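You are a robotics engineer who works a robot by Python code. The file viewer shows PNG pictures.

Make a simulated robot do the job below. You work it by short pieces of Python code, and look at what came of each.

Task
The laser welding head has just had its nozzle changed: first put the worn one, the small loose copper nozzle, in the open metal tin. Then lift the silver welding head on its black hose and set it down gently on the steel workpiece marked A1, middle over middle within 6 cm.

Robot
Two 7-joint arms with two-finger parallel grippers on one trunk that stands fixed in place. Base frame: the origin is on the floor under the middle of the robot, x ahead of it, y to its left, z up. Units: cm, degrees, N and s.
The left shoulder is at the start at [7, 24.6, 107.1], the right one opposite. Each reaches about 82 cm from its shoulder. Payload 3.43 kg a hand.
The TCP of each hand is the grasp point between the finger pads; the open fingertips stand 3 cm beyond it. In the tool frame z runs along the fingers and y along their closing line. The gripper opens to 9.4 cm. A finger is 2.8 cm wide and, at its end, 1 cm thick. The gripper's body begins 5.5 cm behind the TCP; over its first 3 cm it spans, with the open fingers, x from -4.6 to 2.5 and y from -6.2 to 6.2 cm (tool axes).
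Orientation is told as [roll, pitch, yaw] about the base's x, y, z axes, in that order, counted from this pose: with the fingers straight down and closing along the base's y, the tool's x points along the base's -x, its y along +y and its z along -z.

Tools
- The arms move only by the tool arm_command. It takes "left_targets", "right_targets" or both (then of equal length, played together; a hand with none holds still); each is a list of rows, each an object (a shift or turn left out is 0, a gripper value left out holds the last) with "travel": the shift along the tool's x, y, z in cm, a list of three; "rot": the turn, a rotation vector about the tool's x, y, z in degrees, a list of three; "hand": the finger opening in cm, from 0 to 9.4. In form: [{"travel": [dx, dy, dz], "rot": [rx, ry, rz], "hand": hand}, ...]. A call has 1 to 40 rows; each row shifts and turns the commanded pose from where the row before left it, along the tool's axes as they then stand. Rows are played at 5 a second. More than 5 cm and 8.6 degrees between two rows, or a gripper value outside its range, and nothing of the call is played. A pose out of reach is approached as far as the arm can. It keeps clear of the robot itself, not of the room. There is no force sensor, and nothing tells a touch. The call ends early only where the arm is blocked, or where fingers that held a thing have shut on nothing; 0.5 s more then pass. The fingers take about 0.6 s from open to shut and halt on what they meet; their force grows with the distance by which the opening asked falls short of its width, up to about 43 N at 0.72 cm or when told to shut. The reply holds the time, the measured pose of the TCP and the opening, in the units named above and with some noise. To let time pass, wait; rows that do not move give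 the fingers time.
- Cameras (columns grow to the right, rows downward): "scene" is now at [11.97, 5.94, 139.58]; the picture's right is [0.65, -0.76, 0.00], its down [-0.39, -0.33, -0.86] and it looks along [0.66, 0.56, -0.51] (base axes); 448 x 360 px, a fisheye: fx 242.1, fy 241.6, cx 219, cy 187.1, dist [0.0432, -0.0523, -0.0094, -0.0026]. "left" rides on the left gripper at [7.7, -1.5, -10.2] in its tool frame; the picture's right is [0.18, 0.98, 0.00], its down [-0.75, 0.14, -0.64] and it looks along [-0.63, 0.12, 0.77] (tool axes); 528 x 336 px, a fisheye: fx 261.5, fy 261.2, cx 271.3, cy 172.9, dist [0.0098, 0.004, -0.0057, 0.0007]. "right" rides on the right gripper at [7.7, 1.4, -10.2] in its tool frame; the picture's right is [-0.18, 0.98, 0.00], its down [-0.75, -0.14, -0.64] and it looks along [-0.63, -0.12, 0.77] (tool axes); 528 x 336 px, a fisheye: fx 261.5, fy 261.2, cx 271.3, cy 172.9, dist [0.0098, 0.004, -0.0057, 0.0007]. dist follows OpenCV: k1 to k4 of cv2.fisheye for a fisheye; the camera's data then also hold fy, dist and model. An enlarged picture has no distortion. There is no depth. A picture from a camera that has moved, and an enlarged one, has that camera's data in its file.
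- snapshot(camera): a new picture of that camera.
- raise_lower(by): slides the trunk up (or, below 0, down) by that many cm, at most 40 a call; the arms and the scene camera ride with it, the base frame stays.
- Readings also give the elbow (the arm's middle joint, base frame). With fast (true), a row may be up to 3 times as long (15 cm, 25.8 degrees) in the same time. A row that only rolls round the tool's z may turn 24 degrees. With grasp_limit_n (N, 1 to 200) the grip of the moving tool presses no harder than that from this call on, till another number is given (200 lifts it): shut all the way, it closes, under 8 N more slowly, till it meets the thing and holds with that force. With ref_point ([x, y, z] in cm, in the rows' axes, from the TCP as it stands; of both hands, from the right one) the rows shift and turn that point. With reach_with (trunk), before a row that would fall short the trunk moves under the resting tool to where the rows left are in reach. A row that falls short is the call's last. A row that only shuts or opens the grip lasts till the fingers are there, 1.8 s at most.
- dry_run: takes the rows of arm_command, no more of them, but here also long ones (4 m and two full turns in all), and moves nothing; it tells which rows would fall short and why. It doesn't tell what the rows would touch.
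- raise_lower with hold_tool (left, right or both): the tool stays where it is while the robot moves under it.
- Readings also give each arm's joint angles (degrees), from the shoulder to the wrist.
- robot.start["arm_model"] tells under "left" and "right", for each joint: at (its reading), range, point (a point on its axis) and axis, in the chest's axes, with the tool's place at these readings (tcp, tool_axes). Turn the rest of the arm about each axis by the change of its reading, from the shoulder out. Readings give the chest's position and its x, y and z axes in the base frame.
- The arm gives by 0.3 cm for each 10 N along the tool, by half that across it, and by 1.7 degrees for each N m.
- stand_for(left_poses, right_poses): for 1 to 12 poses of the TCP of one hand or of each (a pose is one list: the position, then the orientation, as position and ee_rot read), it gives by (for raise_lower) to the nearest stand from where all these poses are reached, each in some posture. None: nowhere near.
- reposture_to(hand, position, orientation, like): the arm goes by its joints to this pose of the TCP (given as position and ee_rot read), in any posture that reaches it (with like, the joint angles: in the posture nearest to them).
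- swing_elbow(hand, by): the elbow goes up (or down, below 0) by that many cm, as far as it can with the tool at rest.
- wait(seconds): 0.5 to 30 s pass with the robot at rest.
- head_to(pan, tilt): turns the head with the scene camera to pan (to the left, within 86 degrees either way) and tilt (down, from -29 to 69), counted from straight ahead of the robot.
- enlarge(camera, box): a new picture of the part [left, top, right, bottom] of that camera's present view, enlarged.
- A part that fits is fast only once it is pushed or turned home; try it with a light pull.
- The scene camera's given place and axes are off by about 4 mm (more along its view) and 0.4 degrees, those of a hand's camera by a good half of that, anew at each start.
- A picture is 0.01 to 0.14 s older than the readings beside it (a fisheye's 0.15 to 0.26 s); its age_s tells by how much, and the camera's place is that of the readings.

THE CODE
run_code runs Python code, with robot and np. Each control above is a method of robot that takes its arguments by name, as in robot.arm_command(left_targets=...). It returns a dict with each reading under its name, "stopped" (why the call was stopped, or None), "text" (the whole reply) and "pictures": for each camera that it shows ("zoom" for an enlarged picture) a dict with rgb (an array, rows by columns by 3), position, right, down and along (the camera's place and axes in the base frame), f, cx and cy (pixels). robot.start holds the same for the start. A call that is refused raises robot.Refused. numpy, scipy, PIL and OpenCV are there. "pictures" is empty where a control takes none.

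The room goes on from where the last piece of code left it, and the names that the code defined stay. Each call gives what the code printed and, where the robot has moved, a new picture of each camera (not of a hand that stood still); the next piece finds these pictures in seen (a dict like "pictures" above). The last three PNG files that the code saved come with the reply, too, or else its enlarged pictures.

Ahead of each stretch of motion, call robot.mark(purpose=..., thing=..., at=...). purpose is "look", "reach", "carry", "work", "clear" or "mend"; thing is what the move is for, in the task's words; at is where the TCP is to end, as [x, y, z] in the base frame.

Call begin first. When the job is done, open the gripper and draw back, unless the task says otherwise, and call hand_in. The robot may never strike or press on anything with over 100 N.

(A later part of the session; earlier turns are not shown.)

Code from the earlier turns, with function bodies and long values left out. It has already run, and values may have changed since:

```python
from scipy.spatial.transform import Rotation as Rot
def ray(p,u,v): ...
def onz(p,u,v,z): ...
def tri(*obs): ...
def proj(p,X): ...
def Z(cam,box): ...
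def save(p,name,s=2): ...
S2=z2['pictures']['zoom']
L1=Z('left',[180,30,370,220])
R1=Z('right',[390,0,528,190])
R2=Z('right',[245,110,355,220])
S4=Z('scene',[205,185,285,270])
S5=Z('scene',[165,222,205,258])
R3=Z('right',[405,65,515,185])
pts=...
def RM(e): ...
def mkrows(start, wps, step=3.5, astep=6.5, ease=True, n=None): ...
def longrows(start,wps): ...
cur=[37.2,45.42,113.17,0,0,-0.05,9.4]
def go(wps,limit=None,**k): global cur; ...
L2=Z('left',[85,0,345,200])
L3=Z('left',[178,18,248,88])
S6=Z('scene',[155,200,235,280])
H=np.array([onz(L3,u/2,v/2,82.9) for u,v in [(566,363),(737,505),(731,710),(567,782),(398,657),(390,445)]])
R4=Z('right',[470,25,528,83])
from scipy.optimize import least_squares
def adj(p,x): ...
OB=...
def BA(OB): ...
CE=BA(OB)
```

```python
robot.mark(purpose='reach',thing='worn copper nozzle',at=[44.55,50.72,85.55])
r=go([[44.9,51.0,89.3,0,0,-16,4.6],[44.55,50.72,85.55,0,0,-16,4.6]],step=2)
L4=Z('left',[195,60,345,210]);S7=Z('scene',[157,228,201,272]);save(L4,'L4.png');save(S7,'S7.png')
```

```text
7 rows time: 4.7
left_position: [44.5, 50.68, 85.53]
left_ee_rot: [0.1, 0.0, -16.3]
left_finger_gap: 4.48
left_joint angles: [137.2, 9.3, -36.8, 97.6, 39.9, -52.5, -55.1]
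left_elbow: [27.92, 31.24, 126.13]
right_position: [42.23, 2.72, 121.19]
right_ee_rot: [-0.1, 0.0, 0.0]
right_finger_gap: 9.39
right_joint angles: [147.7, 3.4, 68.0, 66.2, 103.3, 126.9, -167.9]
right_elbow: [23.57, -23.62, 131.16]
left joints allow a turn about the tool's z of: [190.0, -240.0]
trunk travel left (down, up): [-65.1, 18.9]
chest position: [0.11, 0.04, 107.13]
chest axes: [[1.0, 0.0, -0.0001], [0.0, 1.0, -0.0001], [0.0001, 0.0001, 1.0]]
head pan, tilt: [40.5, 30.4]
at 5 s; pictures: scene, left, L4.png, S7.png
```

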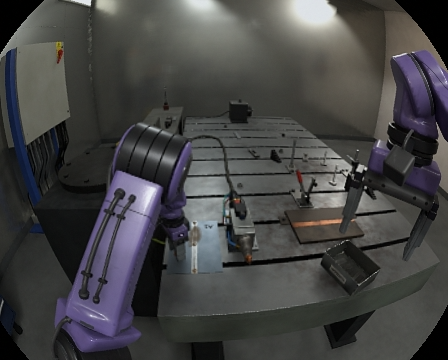

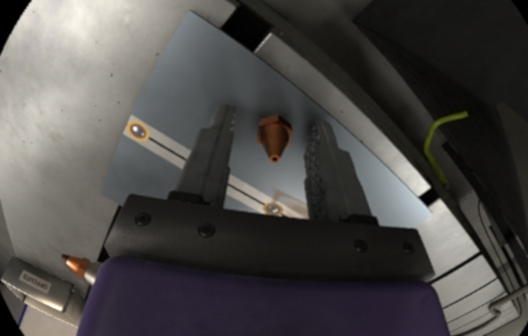

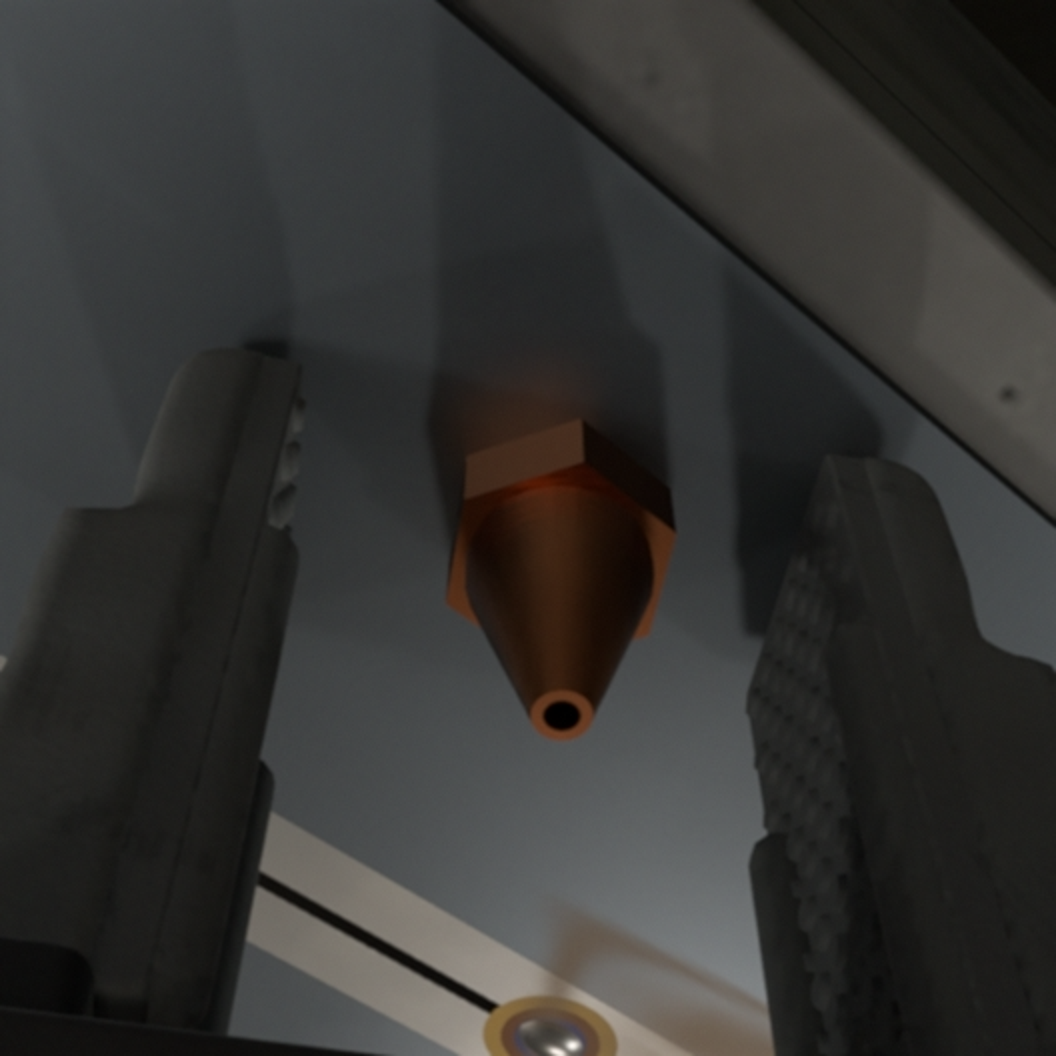

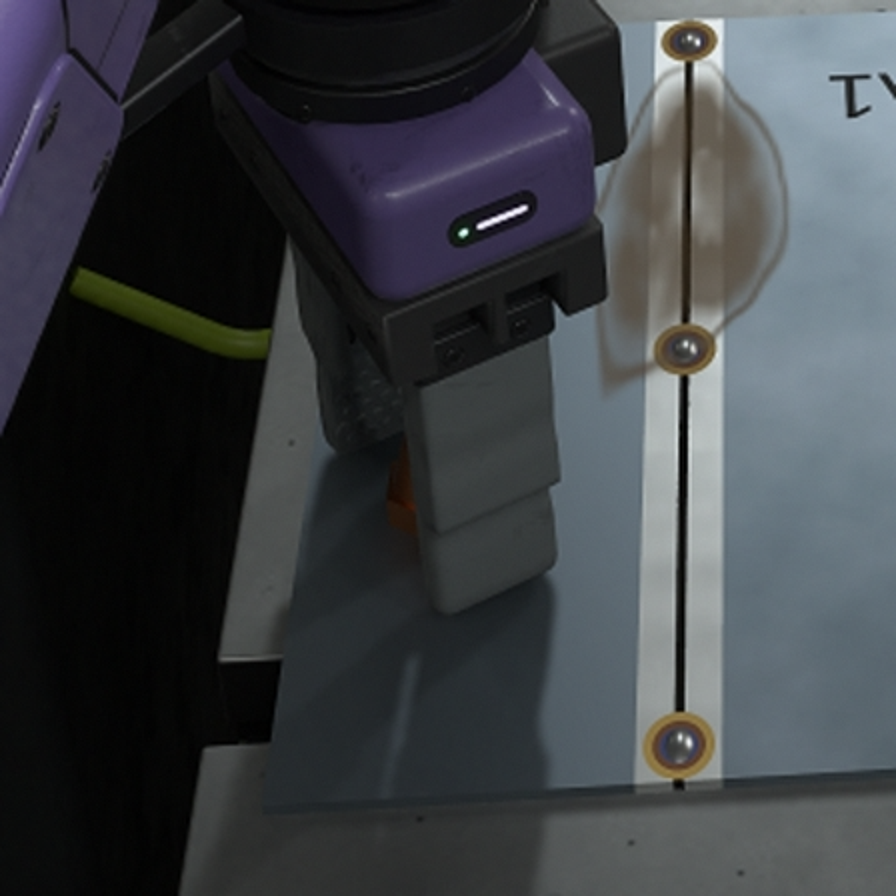

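```python
r=robot.arm_command(left_targets=[{'hand':0}],grasp_limit_n=15);cur[6]=0;print(r['text'])
# plan the carry (nothing moves)
wp=[[45.3,50,92,0,0,-16,0],[52,38,98,0,-3,-18,0],[68,12,97.5,0,-15,-24,0],[71.8,5.3,93,0,-18,-26,0],[72.8,4.8,86,0,-18,-26,0]]
rows=mkrows(cur,wp);print(len(rows),robot.dry_run(left_targets=rows)['text'])
for pt in (-10,-13):
    print(pt,robot.dry_run(left_targets=longrows(cur,wp[:3]+[[72.8,4.8,86,0,pt,-26,0]]))['text'])
```

```text
time: 7.0
left_position: [44.51, 50.7, 85.52]
left_ee_rot: [0.0, 0.1, -16.0]
left_finger_gap: 1.84
left_joint angles: [137.2, 9.3, -36.8, 97.5, 39.9, -52.6, -54.8]
left_elbow: [27.88, 31.15, 126.39]
right_position: [42.23, 2.71, 121.18]
right_ee_rot: [-0.1, 0.0, 0.0]
right_finger_gap: 9.39
right_joint angles: [147.7, 3.4, 68.0, 66.2, 103.3, 126.9, -167.9]
right_elbow: [23.57, -23.62, 131.16]
left joints allow a turn about the tool's z of: [190.0, -240.0]
trunk travel left (down, up): [-65.1, 18.9]
chest position: [0.11, 0.03, 107.13]
chest axes: [[1.0, 0.0, -0.0001], [0.0, 1.0, -0.0001], [0.0001, 0.0001, 1.0]]
head pan, tilt: [40.5, 30.4]
22 left hand would fall short: row 22 (row 22: the arm is stretched; short by 1.3 cm and 0.0 degrees; no clear posture reaches the last pose from here; it does with the tool turned by [9.0, -28.0, 7.0] degrees about the base axes; with reach_with the robot looks for a place from which the rows are in reach)
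-10 left hand would fall short: row 4 (row 4: the arm is stretched; short by 4.9 cm and 2.0 degrees; no clear posture reaches the last pose from here; it does with the tool turned by [-13.0, -27.0, 0.0] degrees about the base axes; with reach_with the robot looks for a place from which the rows are in reach)
-13 left hand would fall short: row 4 (row 4: the arm is stretched; short by 3.5 cm and 1.0 degrees; no clear posture reaches the last pose from here; it does with the tool turned by [9.0, -28.0, 5.0] degrees about the base axes; with reach_with the robot looks for a place from which the rows are in reach)
at 7 s; pictures: scene, left
```

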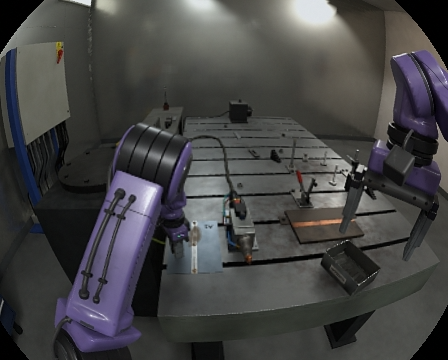

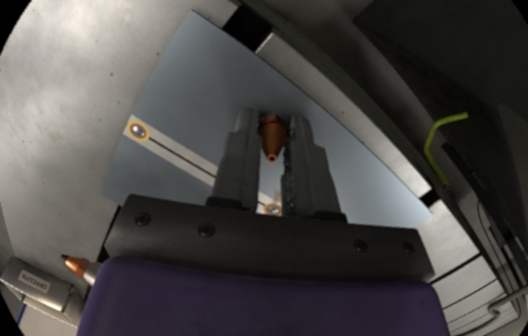

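```python
R2a=adj(R2,CE[2]);S2a=adj(S2,CE[0])
print(tri((S2a,250,296),(R2a,258/2,364/2)),tri((S2a,138,195),(R2a,905/2,512/2)),tri((S2a,200,171),(R2a,716/2,848/2)),tri((S2a,318,262),(R2a,138/2,730/2)))
for q in [[(471,590),(536,606),(545,430),(618,448)],[(577,610),(635,630),(677,465),(736,490)]]:
    X=np.array([onz(R2a,u/2,v/2,82.6) for u,v in q]);print(X.round(1),X.mean(0))
for pt in (-20,-22,-24):
    wp=[[45.3,50,92,0,0,-16,0],[52,38,98,0,-4,-18,0],[67,12,97.5,0,pt+3,-23,0],[70.6,5.8,93,0,pt,-24,0],[71.8,5.3,86.2,0,pt,-24,0]]
    rows=mkrows(cur,wp);print(len(rows),robot.dry_run(left_targets=rows)['text'])
```

```text
(array([63.4 , -1.08, 88.06]), [0.02, 0.02]) (array([70.22, 12.73, 88.  ]), [0.0, 0.0]) (array([81.29,  7.83, 87.18]), [0.03, 0.03]) (array([74.63, -6.32, 86.84]), [0.04, 0.04])
[[75.1  2.5 82.6]
 [76.   4.1 82.6]
 [70.3  5.  82.6]
 [71.2  6.7 82.6]] [73.18159436  4.57085874 82.6       ]
[[76.4  5.2 82.6]
 [77.4  6.6 82.6]
 [72.   8.1 82.6]
 [73.1  9.6 82.6]] [74.72017062  7.38015518 82.6       ]
22 every row is in reach
22 every row is in reach
22 every row is in reach
at 7 s; pictures: scene
```

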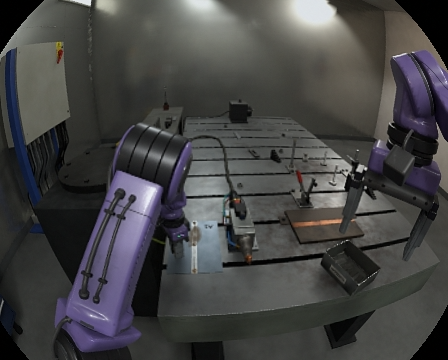

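```python
robot.mark(purpose='carry',thing='worn copper nozzle',at=[71.9,5.1,86.2])
r=go([[45.3,50,92,0,0,-16,0],[52,38,98,0,-4,-18,0],[66.5,12,98,0,-19,-23,0],[70.6,5.7,93.3,0,-22,-24,0]])
L5=Z('left',[130,0,390,230]);S8=Z('scene',[300,210,390,300]);R5=Z('right',[245,110,355,220]);save(L5,'L5.png');save(S8,'S8.png');save(R5,'R5.png')
```

```text
20 rows time: 11.5
left_position: [70.58, 5.69, 93.16]
left_ee_rot: [0.0, -21.8, -23.8]
left_finger_gap: 1.84
left_joint angles: [120.6, -15.8, 3.5, 48.1, 25.8, -58.3, 3.0]
left_elbow: [32.14, 16.73, 118.67]
right_position: [42.24, 2.7, 121.18]
right_ee_rot: [-0.1, 0.0, 0.0]
right_finger_gap: 9.39
right_joint angles: [147.7, 3.5, 68.0, 66.3, 103.3, 126.8, -167.7]
right_elbow: [23.45, -23.58, 131.02]
left joints allow a turn about the tool's z of: [200.0, -40.0]
trunk travel left (down, up): [-65.1, 18.9]
chest position: [0.11, 0.02, 107.18]
chest axes: [[1.0, 0.0, -0.0001], [0.0, 1.0, 0.0], [0.0001, 0.0, 1.0]]
head pan, tilt: [40.5, 30.4]
at 12 s; pictures: scene, left, L5.png, S8.png, R5.png
```

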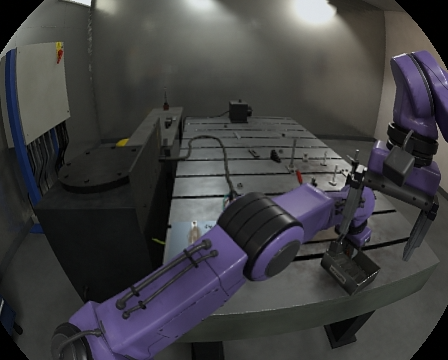

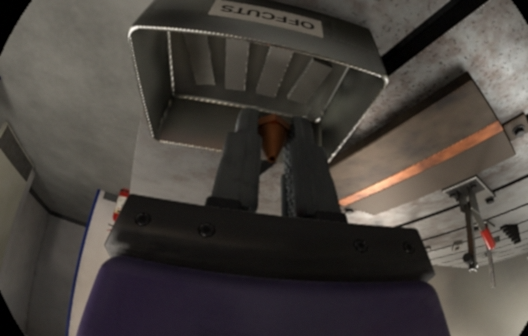

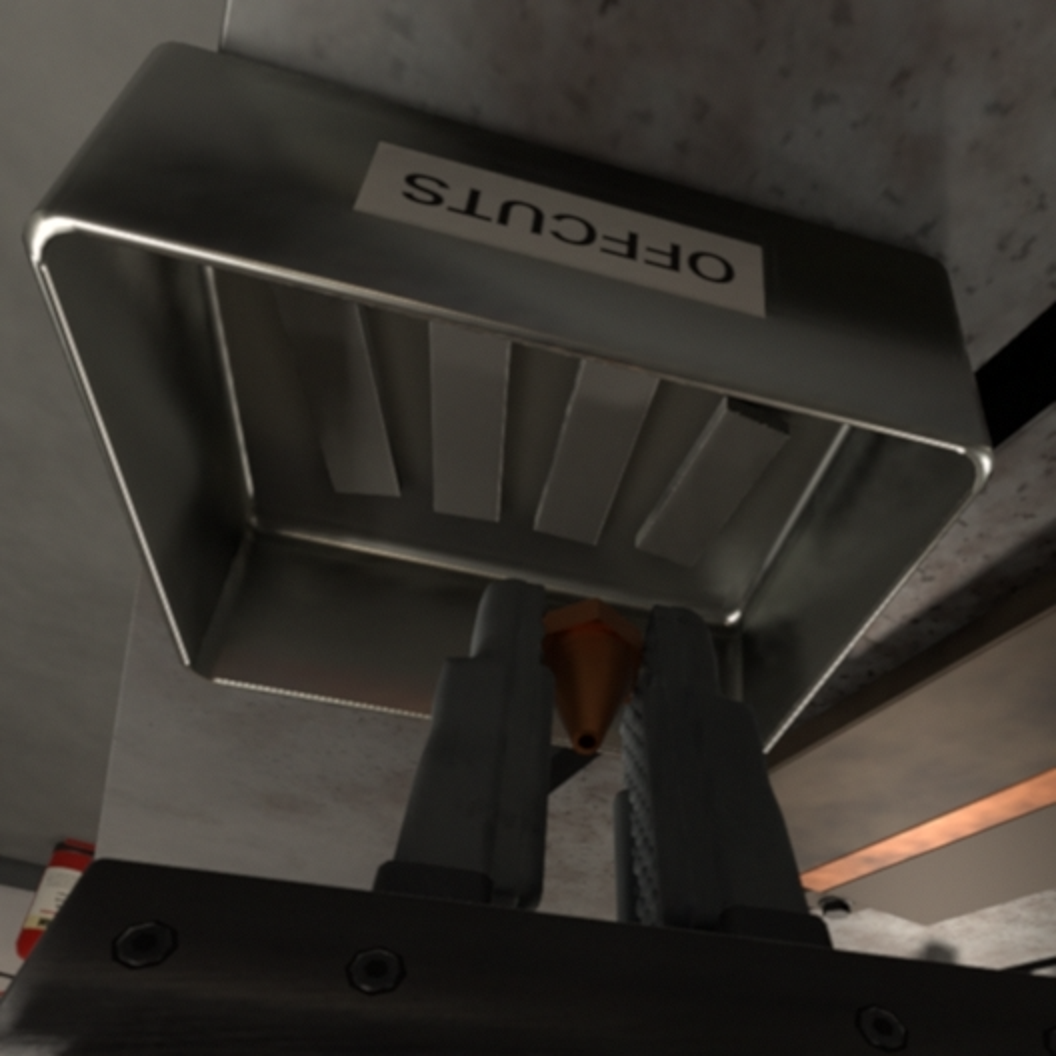

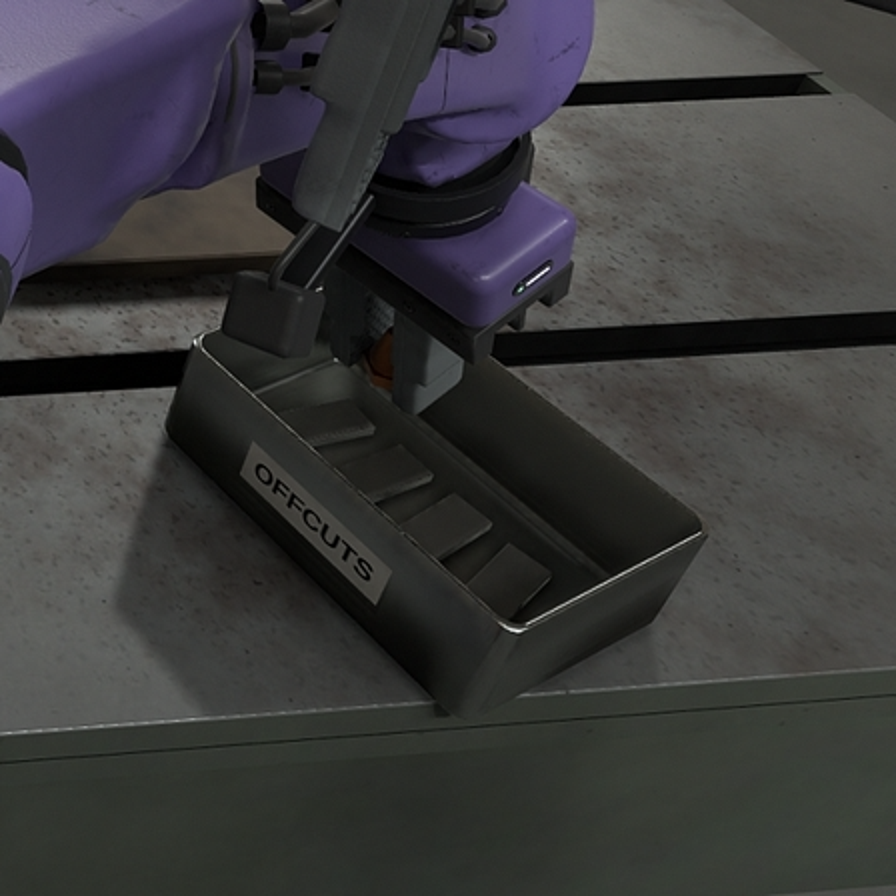

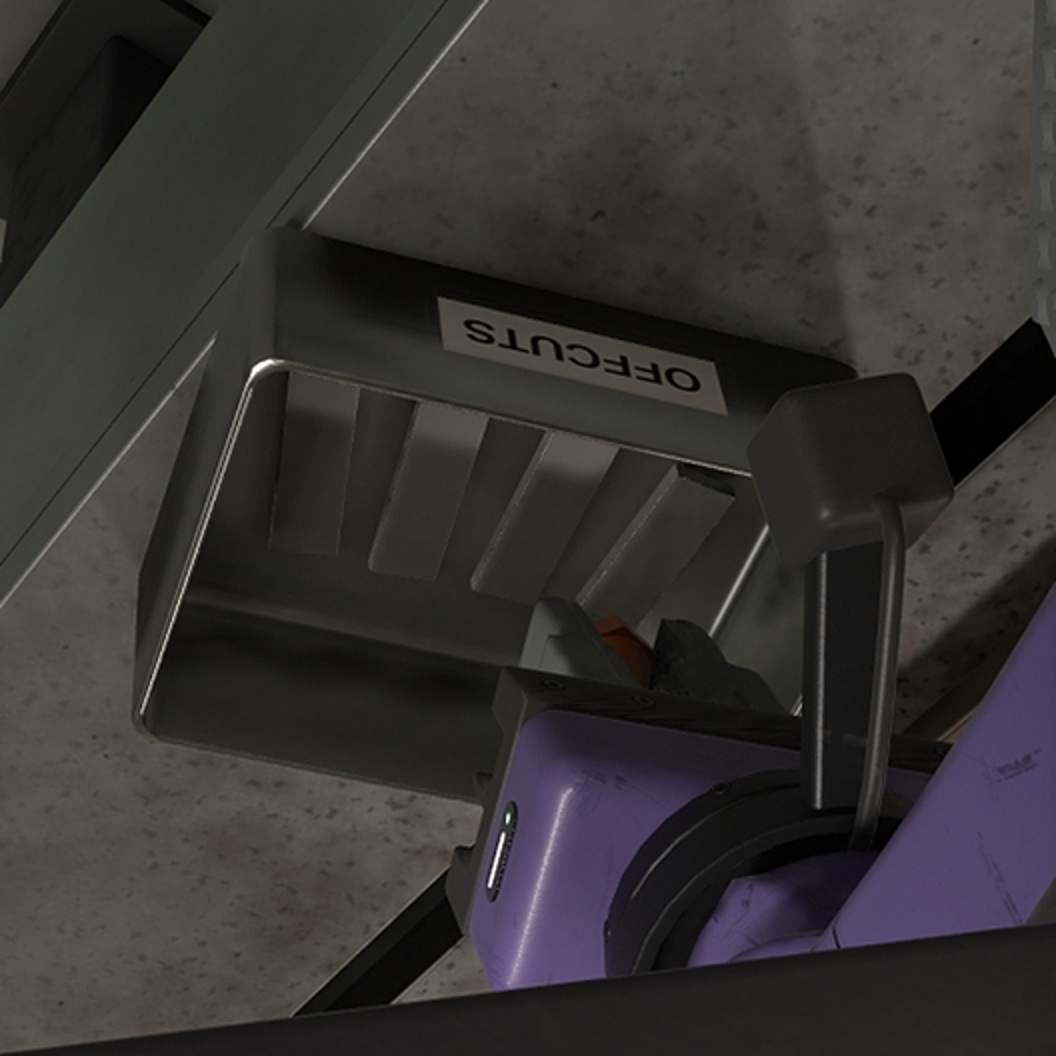

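```python
OB.update({'s3a':[(0,S8,433,475),(1,L5,535,528),(2,R2,471,590)],
's3b':[(0,S8,399,446),(1,L5,597,543),(2,R2,536,606)],
's2a':[(0,S8,492,524),(1,L5,434,512),(2,R2,369,571)],
'lab1':[(0,S8,391,569),(1,L5,354,209),(2,R2,441,351)],
'lab2':[(0,S8,253,442),(1,L5,766,317),(2,R2,726,415)],
'rimA':[(0,S8,514,630),(1,L5,48,225),(2,R2,260,366)],
'rimB':[(0,S8,197,341),(1,L5,986,458),(2,R2,902,514)],
'tip':OB['tip']+[(1,L4,562,715)]})
CE=BA(OB)
```

```text
[[ 0.03  0.17  0.08 -0.11  0.1  -0.33]
 [-0.06 -0.09 -0.36 -0.04 -0.34 -0.04]
 [-0.12 -0.01 -0.19  0.03 -0.08  0.05]]
tn [43.33 41.82 82.36]
tm [51.51 50.02 82.31]
tf [59.68 58.19 82.28]
nr [48.71 35.23 82.26]
nl [36.81 47.28 82.15]
slot [38.67 51.16 81.98]
tip [44.4  50.75 85.33]
tip0 [48.92 54.06 85.25]
bf [56.43 35.92 86.78]
s3a [75.13  2.31 82.63]
s3b [76.04  3.9  82.56]
s2a [73.97 -0.27 82.66]
lab1 [65.24  2.7  85.92]
lab2 [68.39  8.94 85.75]
rimA [63.89 -1.31 87.41]
rimB [70.34 12.49 87.88]
at 12 s; pictures: none, as the robot has not moved
```

```python
wp=[[71.8,5.1,86.2,0,-22,-24,0]]
t=robot.dry_run(left_targets=mkrows(cur,wp,step=2))['text'];print(t)
if 'every row' in t:
    r=go(wp,step=2)
    if r['stopped'] is None and abs(r['left_position'][2]-86.15)<.4:
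        robot.mark(purpose='clear',thing='worn copper nozzle',at=[71.8,5.1,86.2])
        r=robot.arm_command(left_targets=[{'hand':3.6}]);cur[6]=3.6;print(r['left_finger_gap'])
L6=Z('left',[195,60,345,210]);save(L6,'L6.png')
```

```text
every row is in reach
6 rows time: 13.1
left_position: [71.83, 4.99, 86.28]
left_ee_rot: [0.1, -22.0, -23.8]
left_finger_gap: 1.84
left_joint angles: [108.9, -16.5, 1.4, 39.5, 23.6, -54.9, 2.7]
left_elbow: [34.08, 16.36, 113.36]
right_position: [42.19, 2.7, 121.2]
right_ee_rot: [-0.1, 0.0, 0.0]
right_finger_gap: 9.39
right_joint angles: [147.6, 3.5, 68.0, 66.3, 103.3, 126.8, -167.7]
right_elbow: [23.45, -23.58, 131.02]
left joints allow a turn about the tool's z of: [190.0, -130.0]
trunk travel left (down, up): [-65.1, 18.9]
chest position: [0.08, 0.02, 107.18]
chest axes: [[1.0, 0.0, 0.0003], [0.0, 1.0, 0.0], [-0.0003, 0.0, 1.0]]
head pan, tilt: [40.5, 30.4]
3.63
at 14 s; pictures: scene, left, L6.png
```

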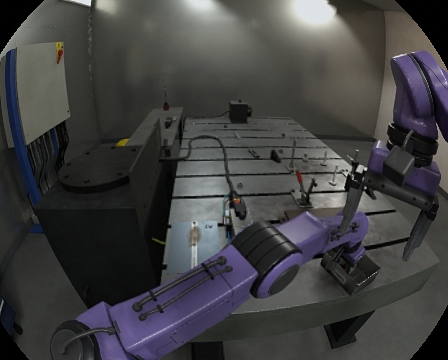

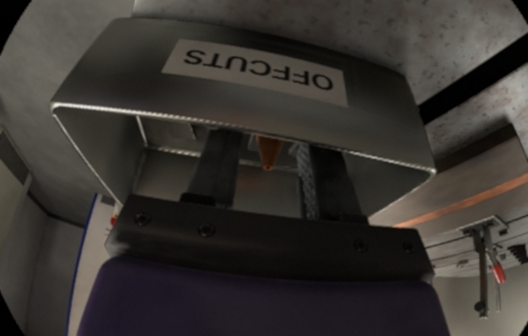

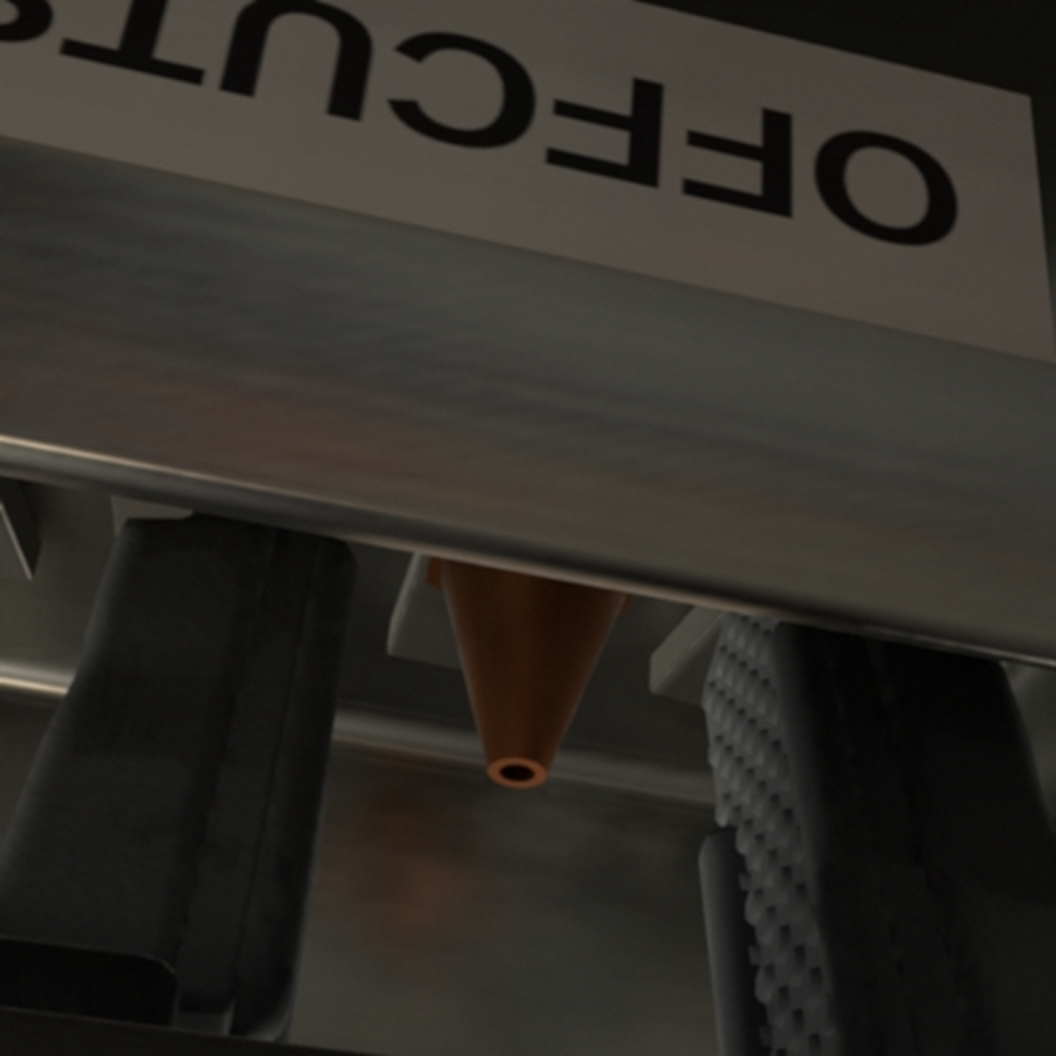

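```python
c45=np.sqrt(.5)
def st(X): return np.array([(X[0]+X[1])*c45,(X[1]-X[0])*c45,X[2]]).round(2)
def xy(s,t): return [(s-t)*c45,(s+t)*c45]
ci={id(S4):0,id(L1):1,id(R3):2}
for k,o in pts.items():
    X,e=tri(*[(adj(p,CE[ci[id(p)]]),u/2,v/2) for p,u,v in o]);print(k,st(X),e)
print('plate mid',st([51.5,50,82.3]), 'base bR',st(onz(adj(R3,CE[2]),351/2,793/2,82.9)))
for s in (76,78):
  for pt in (0,-5):
    wp=[[70.3,5.8,93.5,0,-22,-24,3.6],[67,20,99,0,-12,5,6],xy(s,-17.1)+[98.5,0,pt,45,9.4]]
    rows=mkrows(cur,wp+[xy(s,-17.1)+[88,0,pt,45,9.4]]);print(s,pt,len(rows),robot.dry_run(left_targets=rows)['text'])
```

```text
tip [ 57.71 -16.98  86.69] [0.05, 0.05]
front top L [ 67.96 -13.91  89.71] [0.07, 0.06, 0.01]
front top R [ 68.03 -20.16  89.6 ] [0.02, 0.05, 0.04]
body top fL [ 71.   -13.82  89.8 ] [0.01, 0.02, 0.01]
body top fR [ 71.13 -20.4   89.68] [0.08, 0.1, 0.03]
body top bL [ 80.91 -13.78  90.  ] [0.09, 0.04, 0.08]
body top bR [ 80.83 -20.37  89.93] [0.03, 0.03]
lens [ 73.9  -17.05  91.3 ] [0.05, 0.03, 0.05]
cam top fL [ 75.58 -15.21  92.79] [0.03, 0.03]
cam top fR [ 75.41 -18.67  92.91] [0.02, 0.02]
cam top bL [ 80.24 -15.23  92.6 ] [0.07, 0.07]
cam top bR [ 79.81 -18.75  92.87] [0.02, 0.02]
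base fR [ 67.36 -21.96  82.92] [0.06, 0.06]
base fL [ 67.49 -12.08  82.64] [0.09, 0.12, 0.03]
hole fR [ 68.91 -21.32  82.86] [0.01, 0.01]
hole fL [ 68.79 -12.73  82.99] [0.03, 0.02, 0.05]
green fit [ 78.04 -12.89  88.79] [0.03, 0.04, 0.03]
blue fit [ 65.34 -14.52  86.76] [0.05, 0.05, 0.02]
drawer top [ 73.29 -11.94  89.45] [0.03, 0.03]
hose start [ 99.02 -17.03  86.42] [0.07, 0.07]
red [ 85.91 -17.13  89.92] [0.05, 0.05]
plate mid [71.77 -1.06 82.3 ] base bR [ 89.82 -21.91  82.9 ]
76 0 19 every row is in reach
76 -5 19 every row is in reach
78 0 19 left hand would fall short: row 14, 15 (row 14: the arm is stretched; short by 2.0 cm and 4.0 degrees; no clear posture reaches the last pose from here; it does with the tool turned by [0.0, -15.0, 0.0] degrees about the base axes; with reach_with the robot looks for a place from which the rows are in reach)
78 -5 19 every row is in reach
at 14 s; pictures: scene
```

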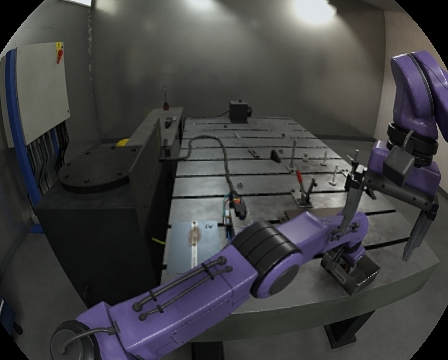

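```python
wp=[[70.3,5.8,93.5,0,-22,-24,3.6],[67,20,99,0,-14,5,6.5],xy(74.8,-17.1)+[98,0,-6,45,9.4]]
print(robot.dry_run(left_targets=mkrows(cur,wp))['text'])
robot.mark(purpose='reach',thing='silver welding head',at=xy(75.8,-17.1)+[90])
r=go(wp)
L7=Z('left',[140,0,400,240]);S9=Z('scene',[195,175,285,270]);R6=Z('right',[405,65,515,185]);save(L7,'L7.png');save(S9,'S9.png');save(R6,'R6.png')
```

```text
every row is in reach
16 rows time: 17.5
left_position: [64.87, 40.74, 97.91]
left_ee_rot: [0.0, -6.2, 45.0]
left_finger_gap: 9.4
left_joint angles: [126.0, 7.3, -18.0, 49.6, 32.4, -84.7, 51.4]
left_elbow: [31.64, 29.28, 121.47]
right_position: [42.24, 2.71, 121.18]
right_ee_rot: [-0.1, 0.0, 0.0]
right_finger_gap: 9.39
right_joint angles: [147.6, 3.5, 68.0, 66.3, 103.3, 126.8, -167.7]
right_elbow: [23.45, -23.58, 131.02]
left joints allow a turn about the tool's z of: [250.0, -130.0]
trunk travel left (down, up): [-65.1, 18.9]
chest position: [0.11, 0.03, 107.18]
chest axes: [[1.0, 0.0, -0.0001], [0.0, 1.0, -0.0001], [0.0001, 0.0001, 1.0]]
head pan, tilt: [40.5, 30.4]
at 17 s; pictures: scene, left, L7.png, S9.png, R6.png
```

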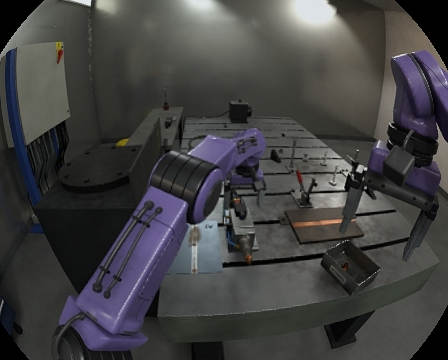

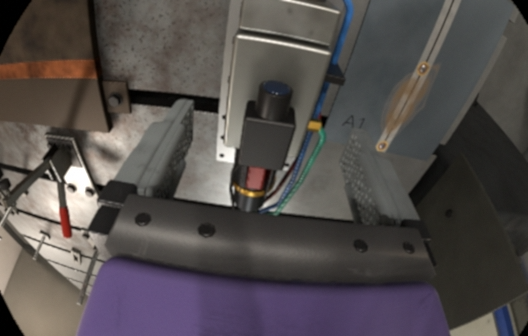

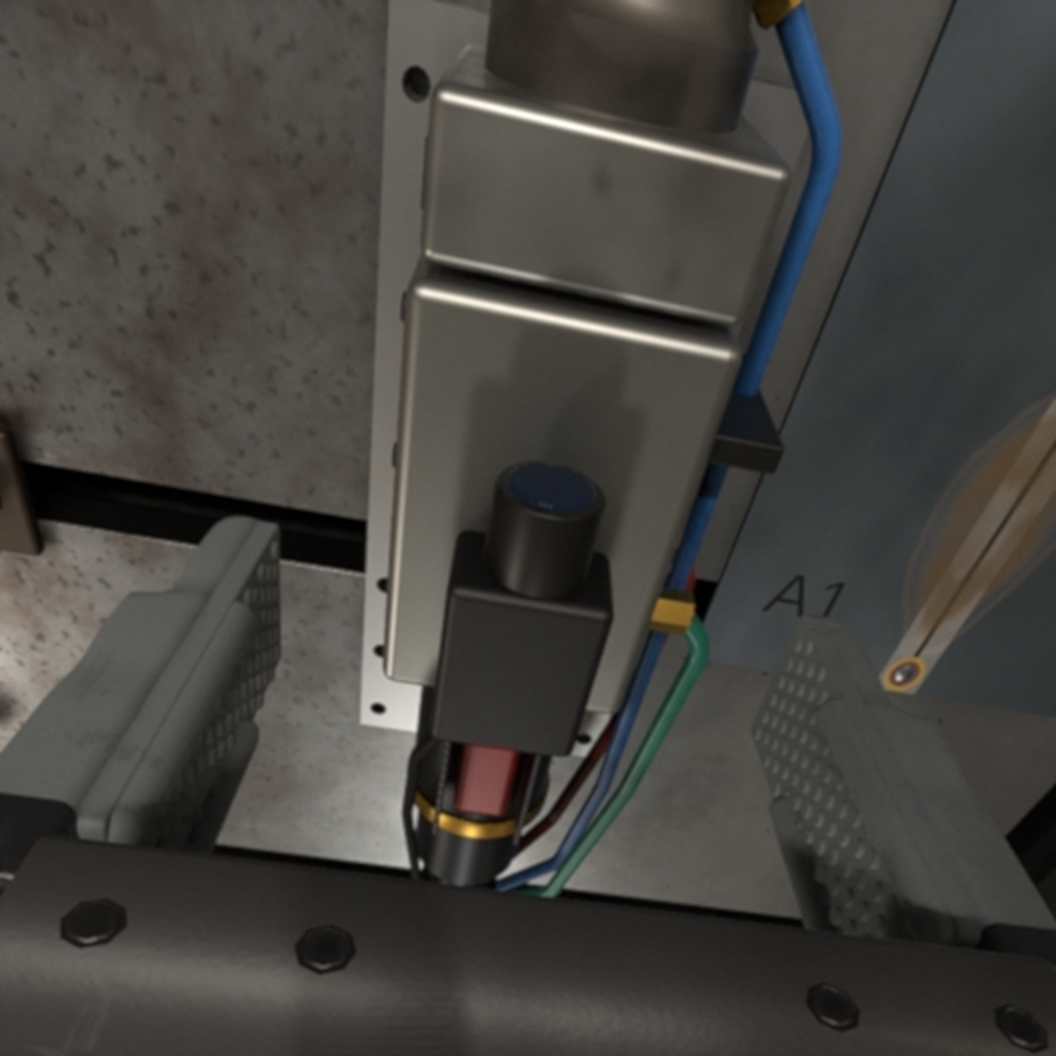

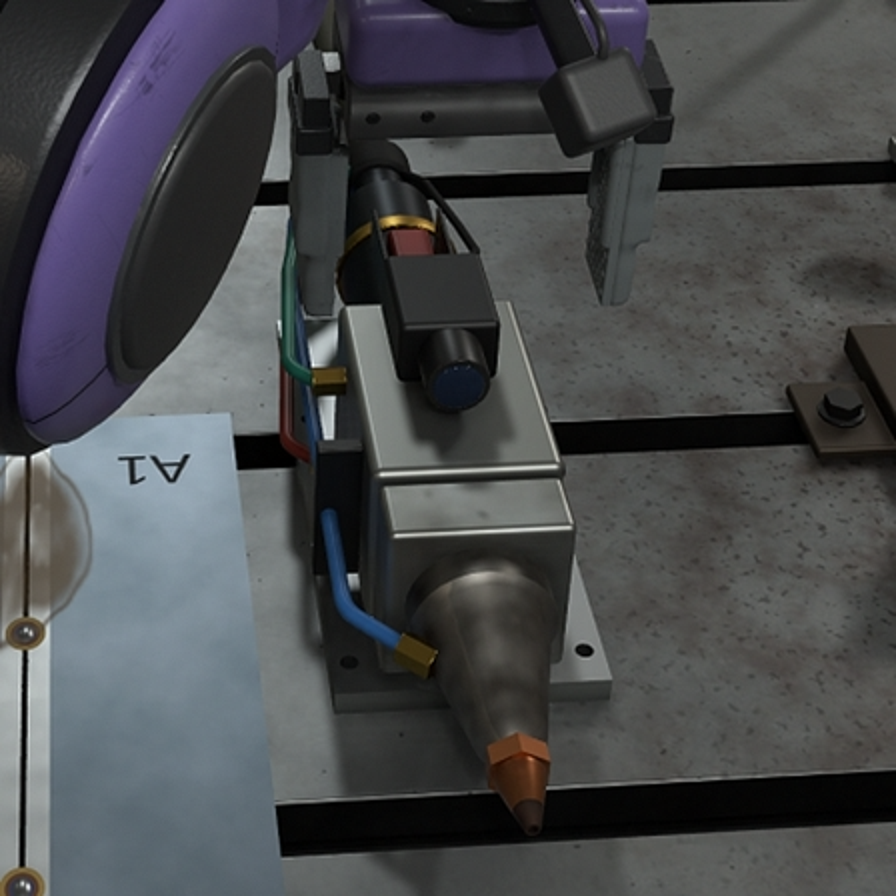

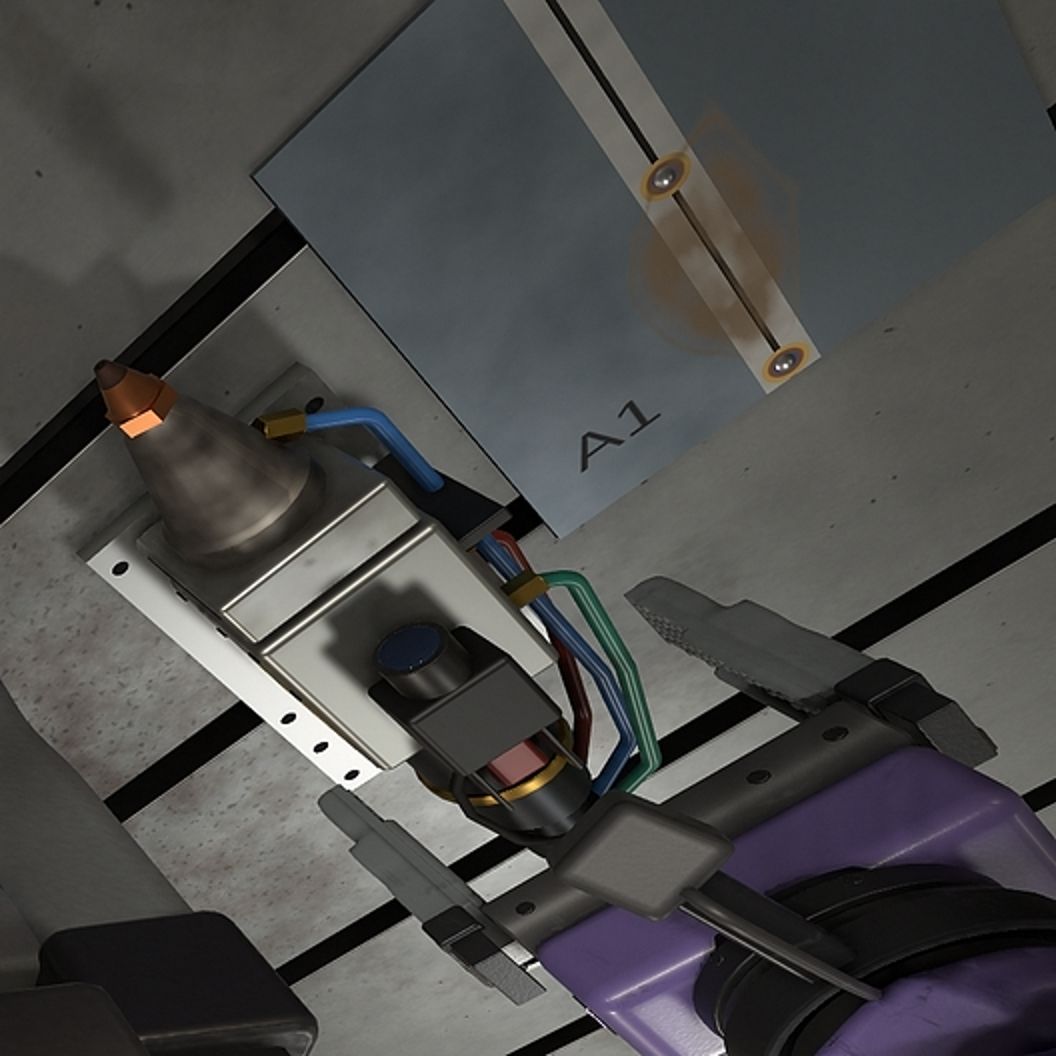

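```python
La=adj(L7,CE[1]);Sa=adj(S4,CE[0]);Ra=adj(R3,CE[2]);L1a=adj(L1,CE[1])
def T(*o):
    X,e=tri(*[(p,u/2,v/2) for p,u,v in o]);return st(X),e
print('fL',T((La,731,354),(Sa,319,425),(Ra,433,526)))
print('fR',T((La,420,291),(Sa,524,418),(Ra,263,657)))
print('bR',T((La,389,675),(Sa,467,233),(Ra,388,771)))
print('tab front',T((La,783,449),(Sa,252,401),(Ra,505,508)))
print('tab back',T((La,773,473),(Sa,251,389),(Ra,512,518)))
print('fit',T((La,673,612),(Sa,265,314),(Ra,528,592)))
print('hole',T((La,416,82),(Sa,548,622),(Ra,121,569)))
print('base bR',T((La,360,722),(Ra,351,793)))
print('blue at tab',T((La,745,393),(Sa,262,468),(Ra,438,486),(L1a,334,795)))
print('tack far',T((La,904,674),(Ra,786,362)))
for u,v in [(657,597),(696,602),(651,628),(686,632)]: print(st(onz(La,u/2,v/2,89.0)))
print('cam',T((La,436,737),(Sa,431,181),(Ra,466,773)))
```

```text
fL (array([ 71.28, -13.82,  89.55]), [0.03, 0.05, 0.06])
fR (array([ 71.34, -20.37,  89.52]), [0.12, 0.14, 0.07])
bR (array([ 81.25, -20.38,  89.66]), [0.1, 0.11, 0.02])
tab front (array([ 73.12, -11.89,  89.18]), [0.04, 0.06, 0.03])
tab back (array([ 73.69, -11.91,  89.23]), [0.05, 0.06, 0.02])
fit (array([ 78.17, -12.88,  88.76]), [0.08, 0.07, 0.08])
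hole (array([ 69.07, -21.35,  82.69]), [0.02, 0.02, 0.04])
base bR (array([ 90.11, -21.98,  82.75]), [0.09, 0.09])
blue at tab (array([ 72.97, -12.34,  86.45]), [0.12, 0.03, 0.07, 0.1])
tack far (array([83.94, -0.81, 81.76]), [0.04, 0.04])
[ 77.71 -13.46  89.  ]
[ 77.66 -12.39  89.  ]
[ 78.72 -13.33  89.  ]
[ 78.66 -12.34  89.  ]
cam (array([ 80.53, -18.77,  92.44]), [0.15, 0.12, 0.12])
at 17 s; pictures: none, as the robot has not moved
```

```python
robot.mark(purpose='reach',thing='silver welding head',at=xy(75.75,-17.1)+[90.15])
r=go([xy(75.75,-17.1)+[90.15,0,-6,45,9.4]],step=2)
print(st(r['left_position']))
L8=Z('left',[160,20,400,240]);S10=Z('scene',[195,175,285,270]);R7=Z('right',[405,65,515,185]);save(L8,'L8.png');save(S10,'S10.png');save(R7,'R7.png')
```

```text
6 rows time: 19.0
left_position: [65.64, 41.6, 90.23]
left_ee_rot: [0.0, -6.1, 44.9]
left_finger_gap: 9.4
left_joint angles: [117.7, 7.5, -19.2, 49.0, 32.9, -75.9, 46.6]
left_elbow: [33.39, 29.51, 117.97]
right_position: [42.25, 2.71, 121.18]
right_ee_rot: [-0.1, 0.0, 0.0]
right_finger_gap: 9.39
right_joint angles: [147.7, 3.4, 68.0, 66.2, 103.3, 126.9, -167.8]
right_elbow: [23.66, -23.61, 130.85]
left joints allow a turn about the tool's z of: [240.0, -130.0]
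trunk travel left (down, up): [-65.1, 18.9]
chest position: [0.12, 0.03, 107.14]
chest axes: [[1.0, 0.0, -0.0002], [0.0, 1.0, -0.0001], [0.0002, 0.0001, 1.0]]
head pan, tilt: [40.5, 30.4]
[ 75.83 -17.    90.23]
at 19 s; pictures: scene, left, L8.png, S10.png, R7.png
```

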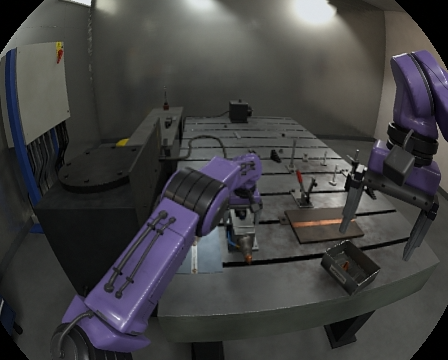

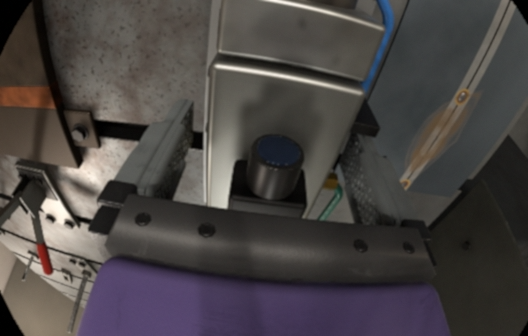

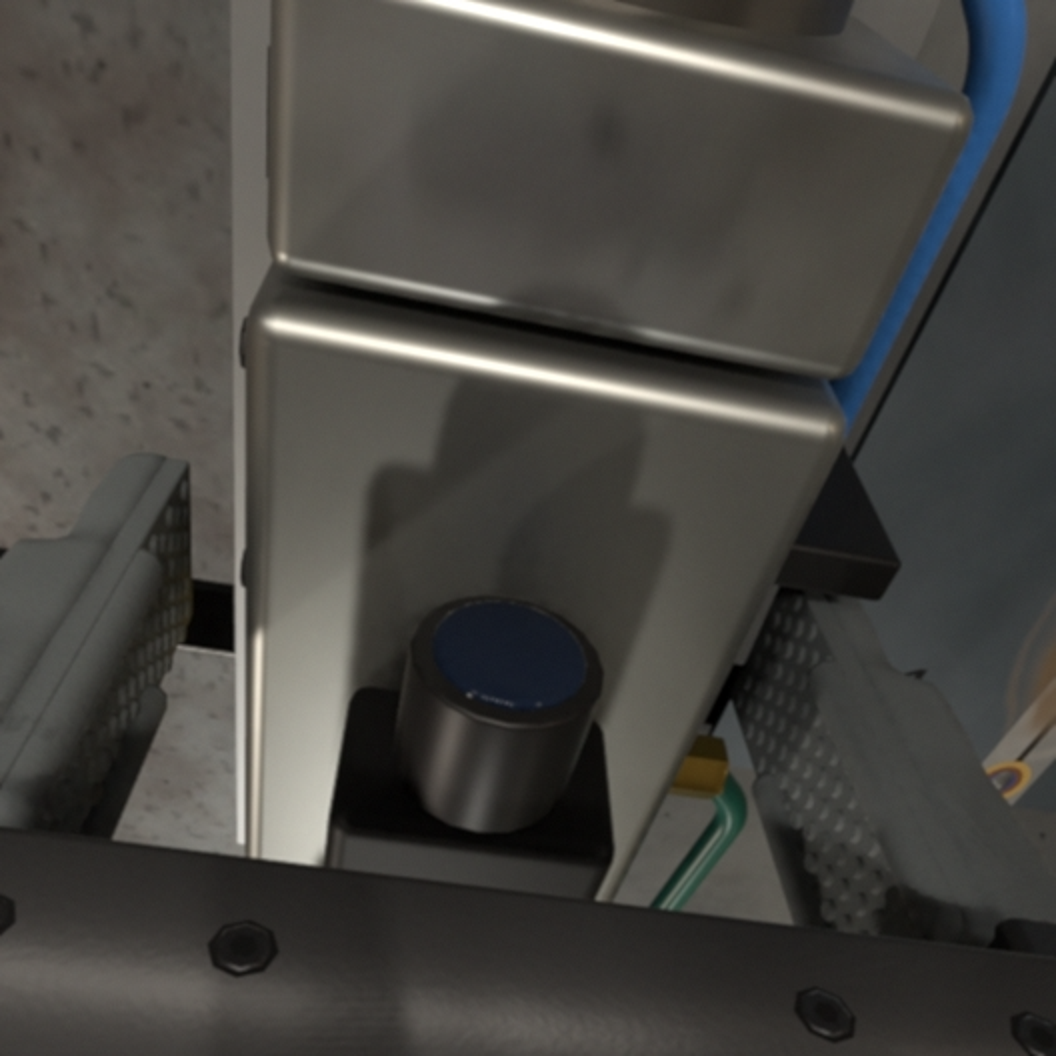

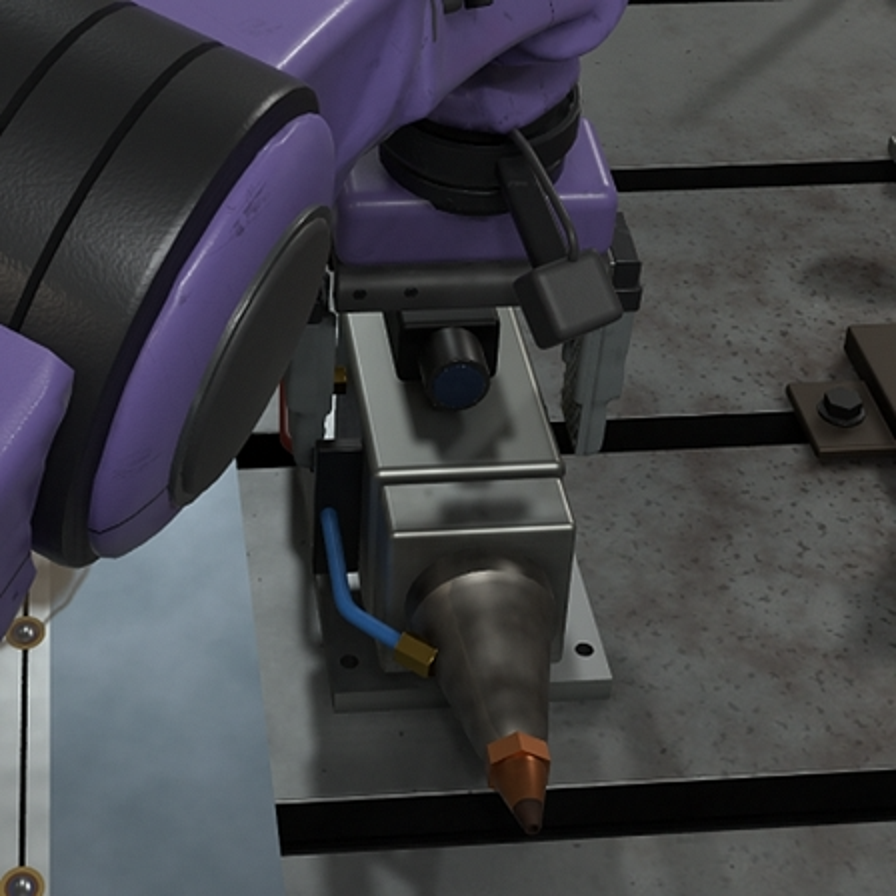

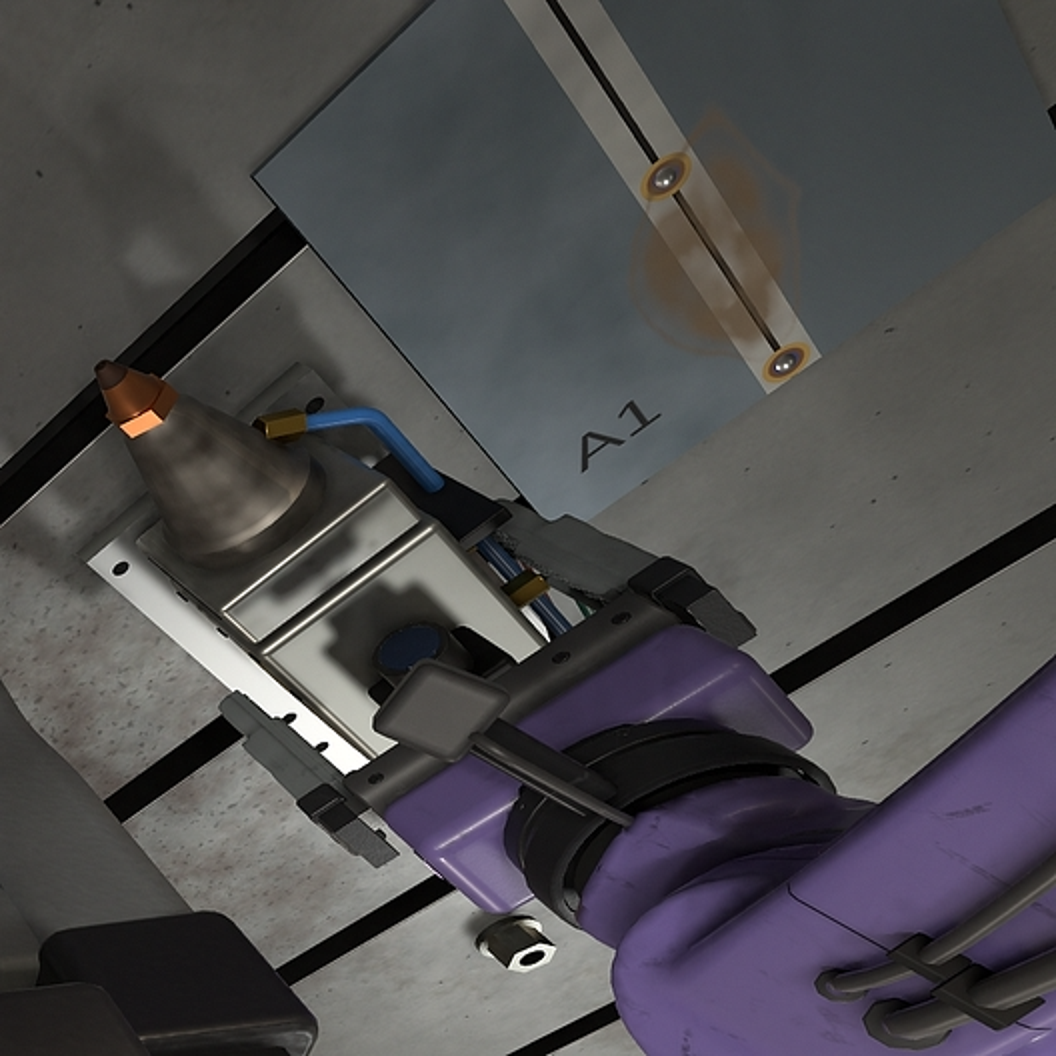

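```python
r=robot.arm_command(left_targets=[{'hand':0}],grasp_limit_n=200);cur[6]=0;print(r['left_finger_gap'],r['left_position'],r['left_ee_rot'])
G0=r;L9=Z('left',[160,20,400,240])
if 6.4<r['left_finger_gap']<7.4:
    robot.mark(purpose='carry',thing='silver welding head',at=xy(69.3,-1.05)+[90.5])
    r=go([xy(75.4,-16.9)+[94.7,0,-6,45,0]],step=1.2)
    print(st(r['left_position']))
L10=Z('left',[160,20,400,240]);S11=Z('scene',[195,175,285,270]);R8=Z('right',[405,65,515,185]);save(L10,'L10.png');save(S11,'S11.png');save(R8,'R8.png')
```

```text
7.44 [65.63, 41.58, 90.25] [0.1, -6.3, 44.9]
at 20 s; pictures: scene, left, L10.png, S11.png, R8.png
```

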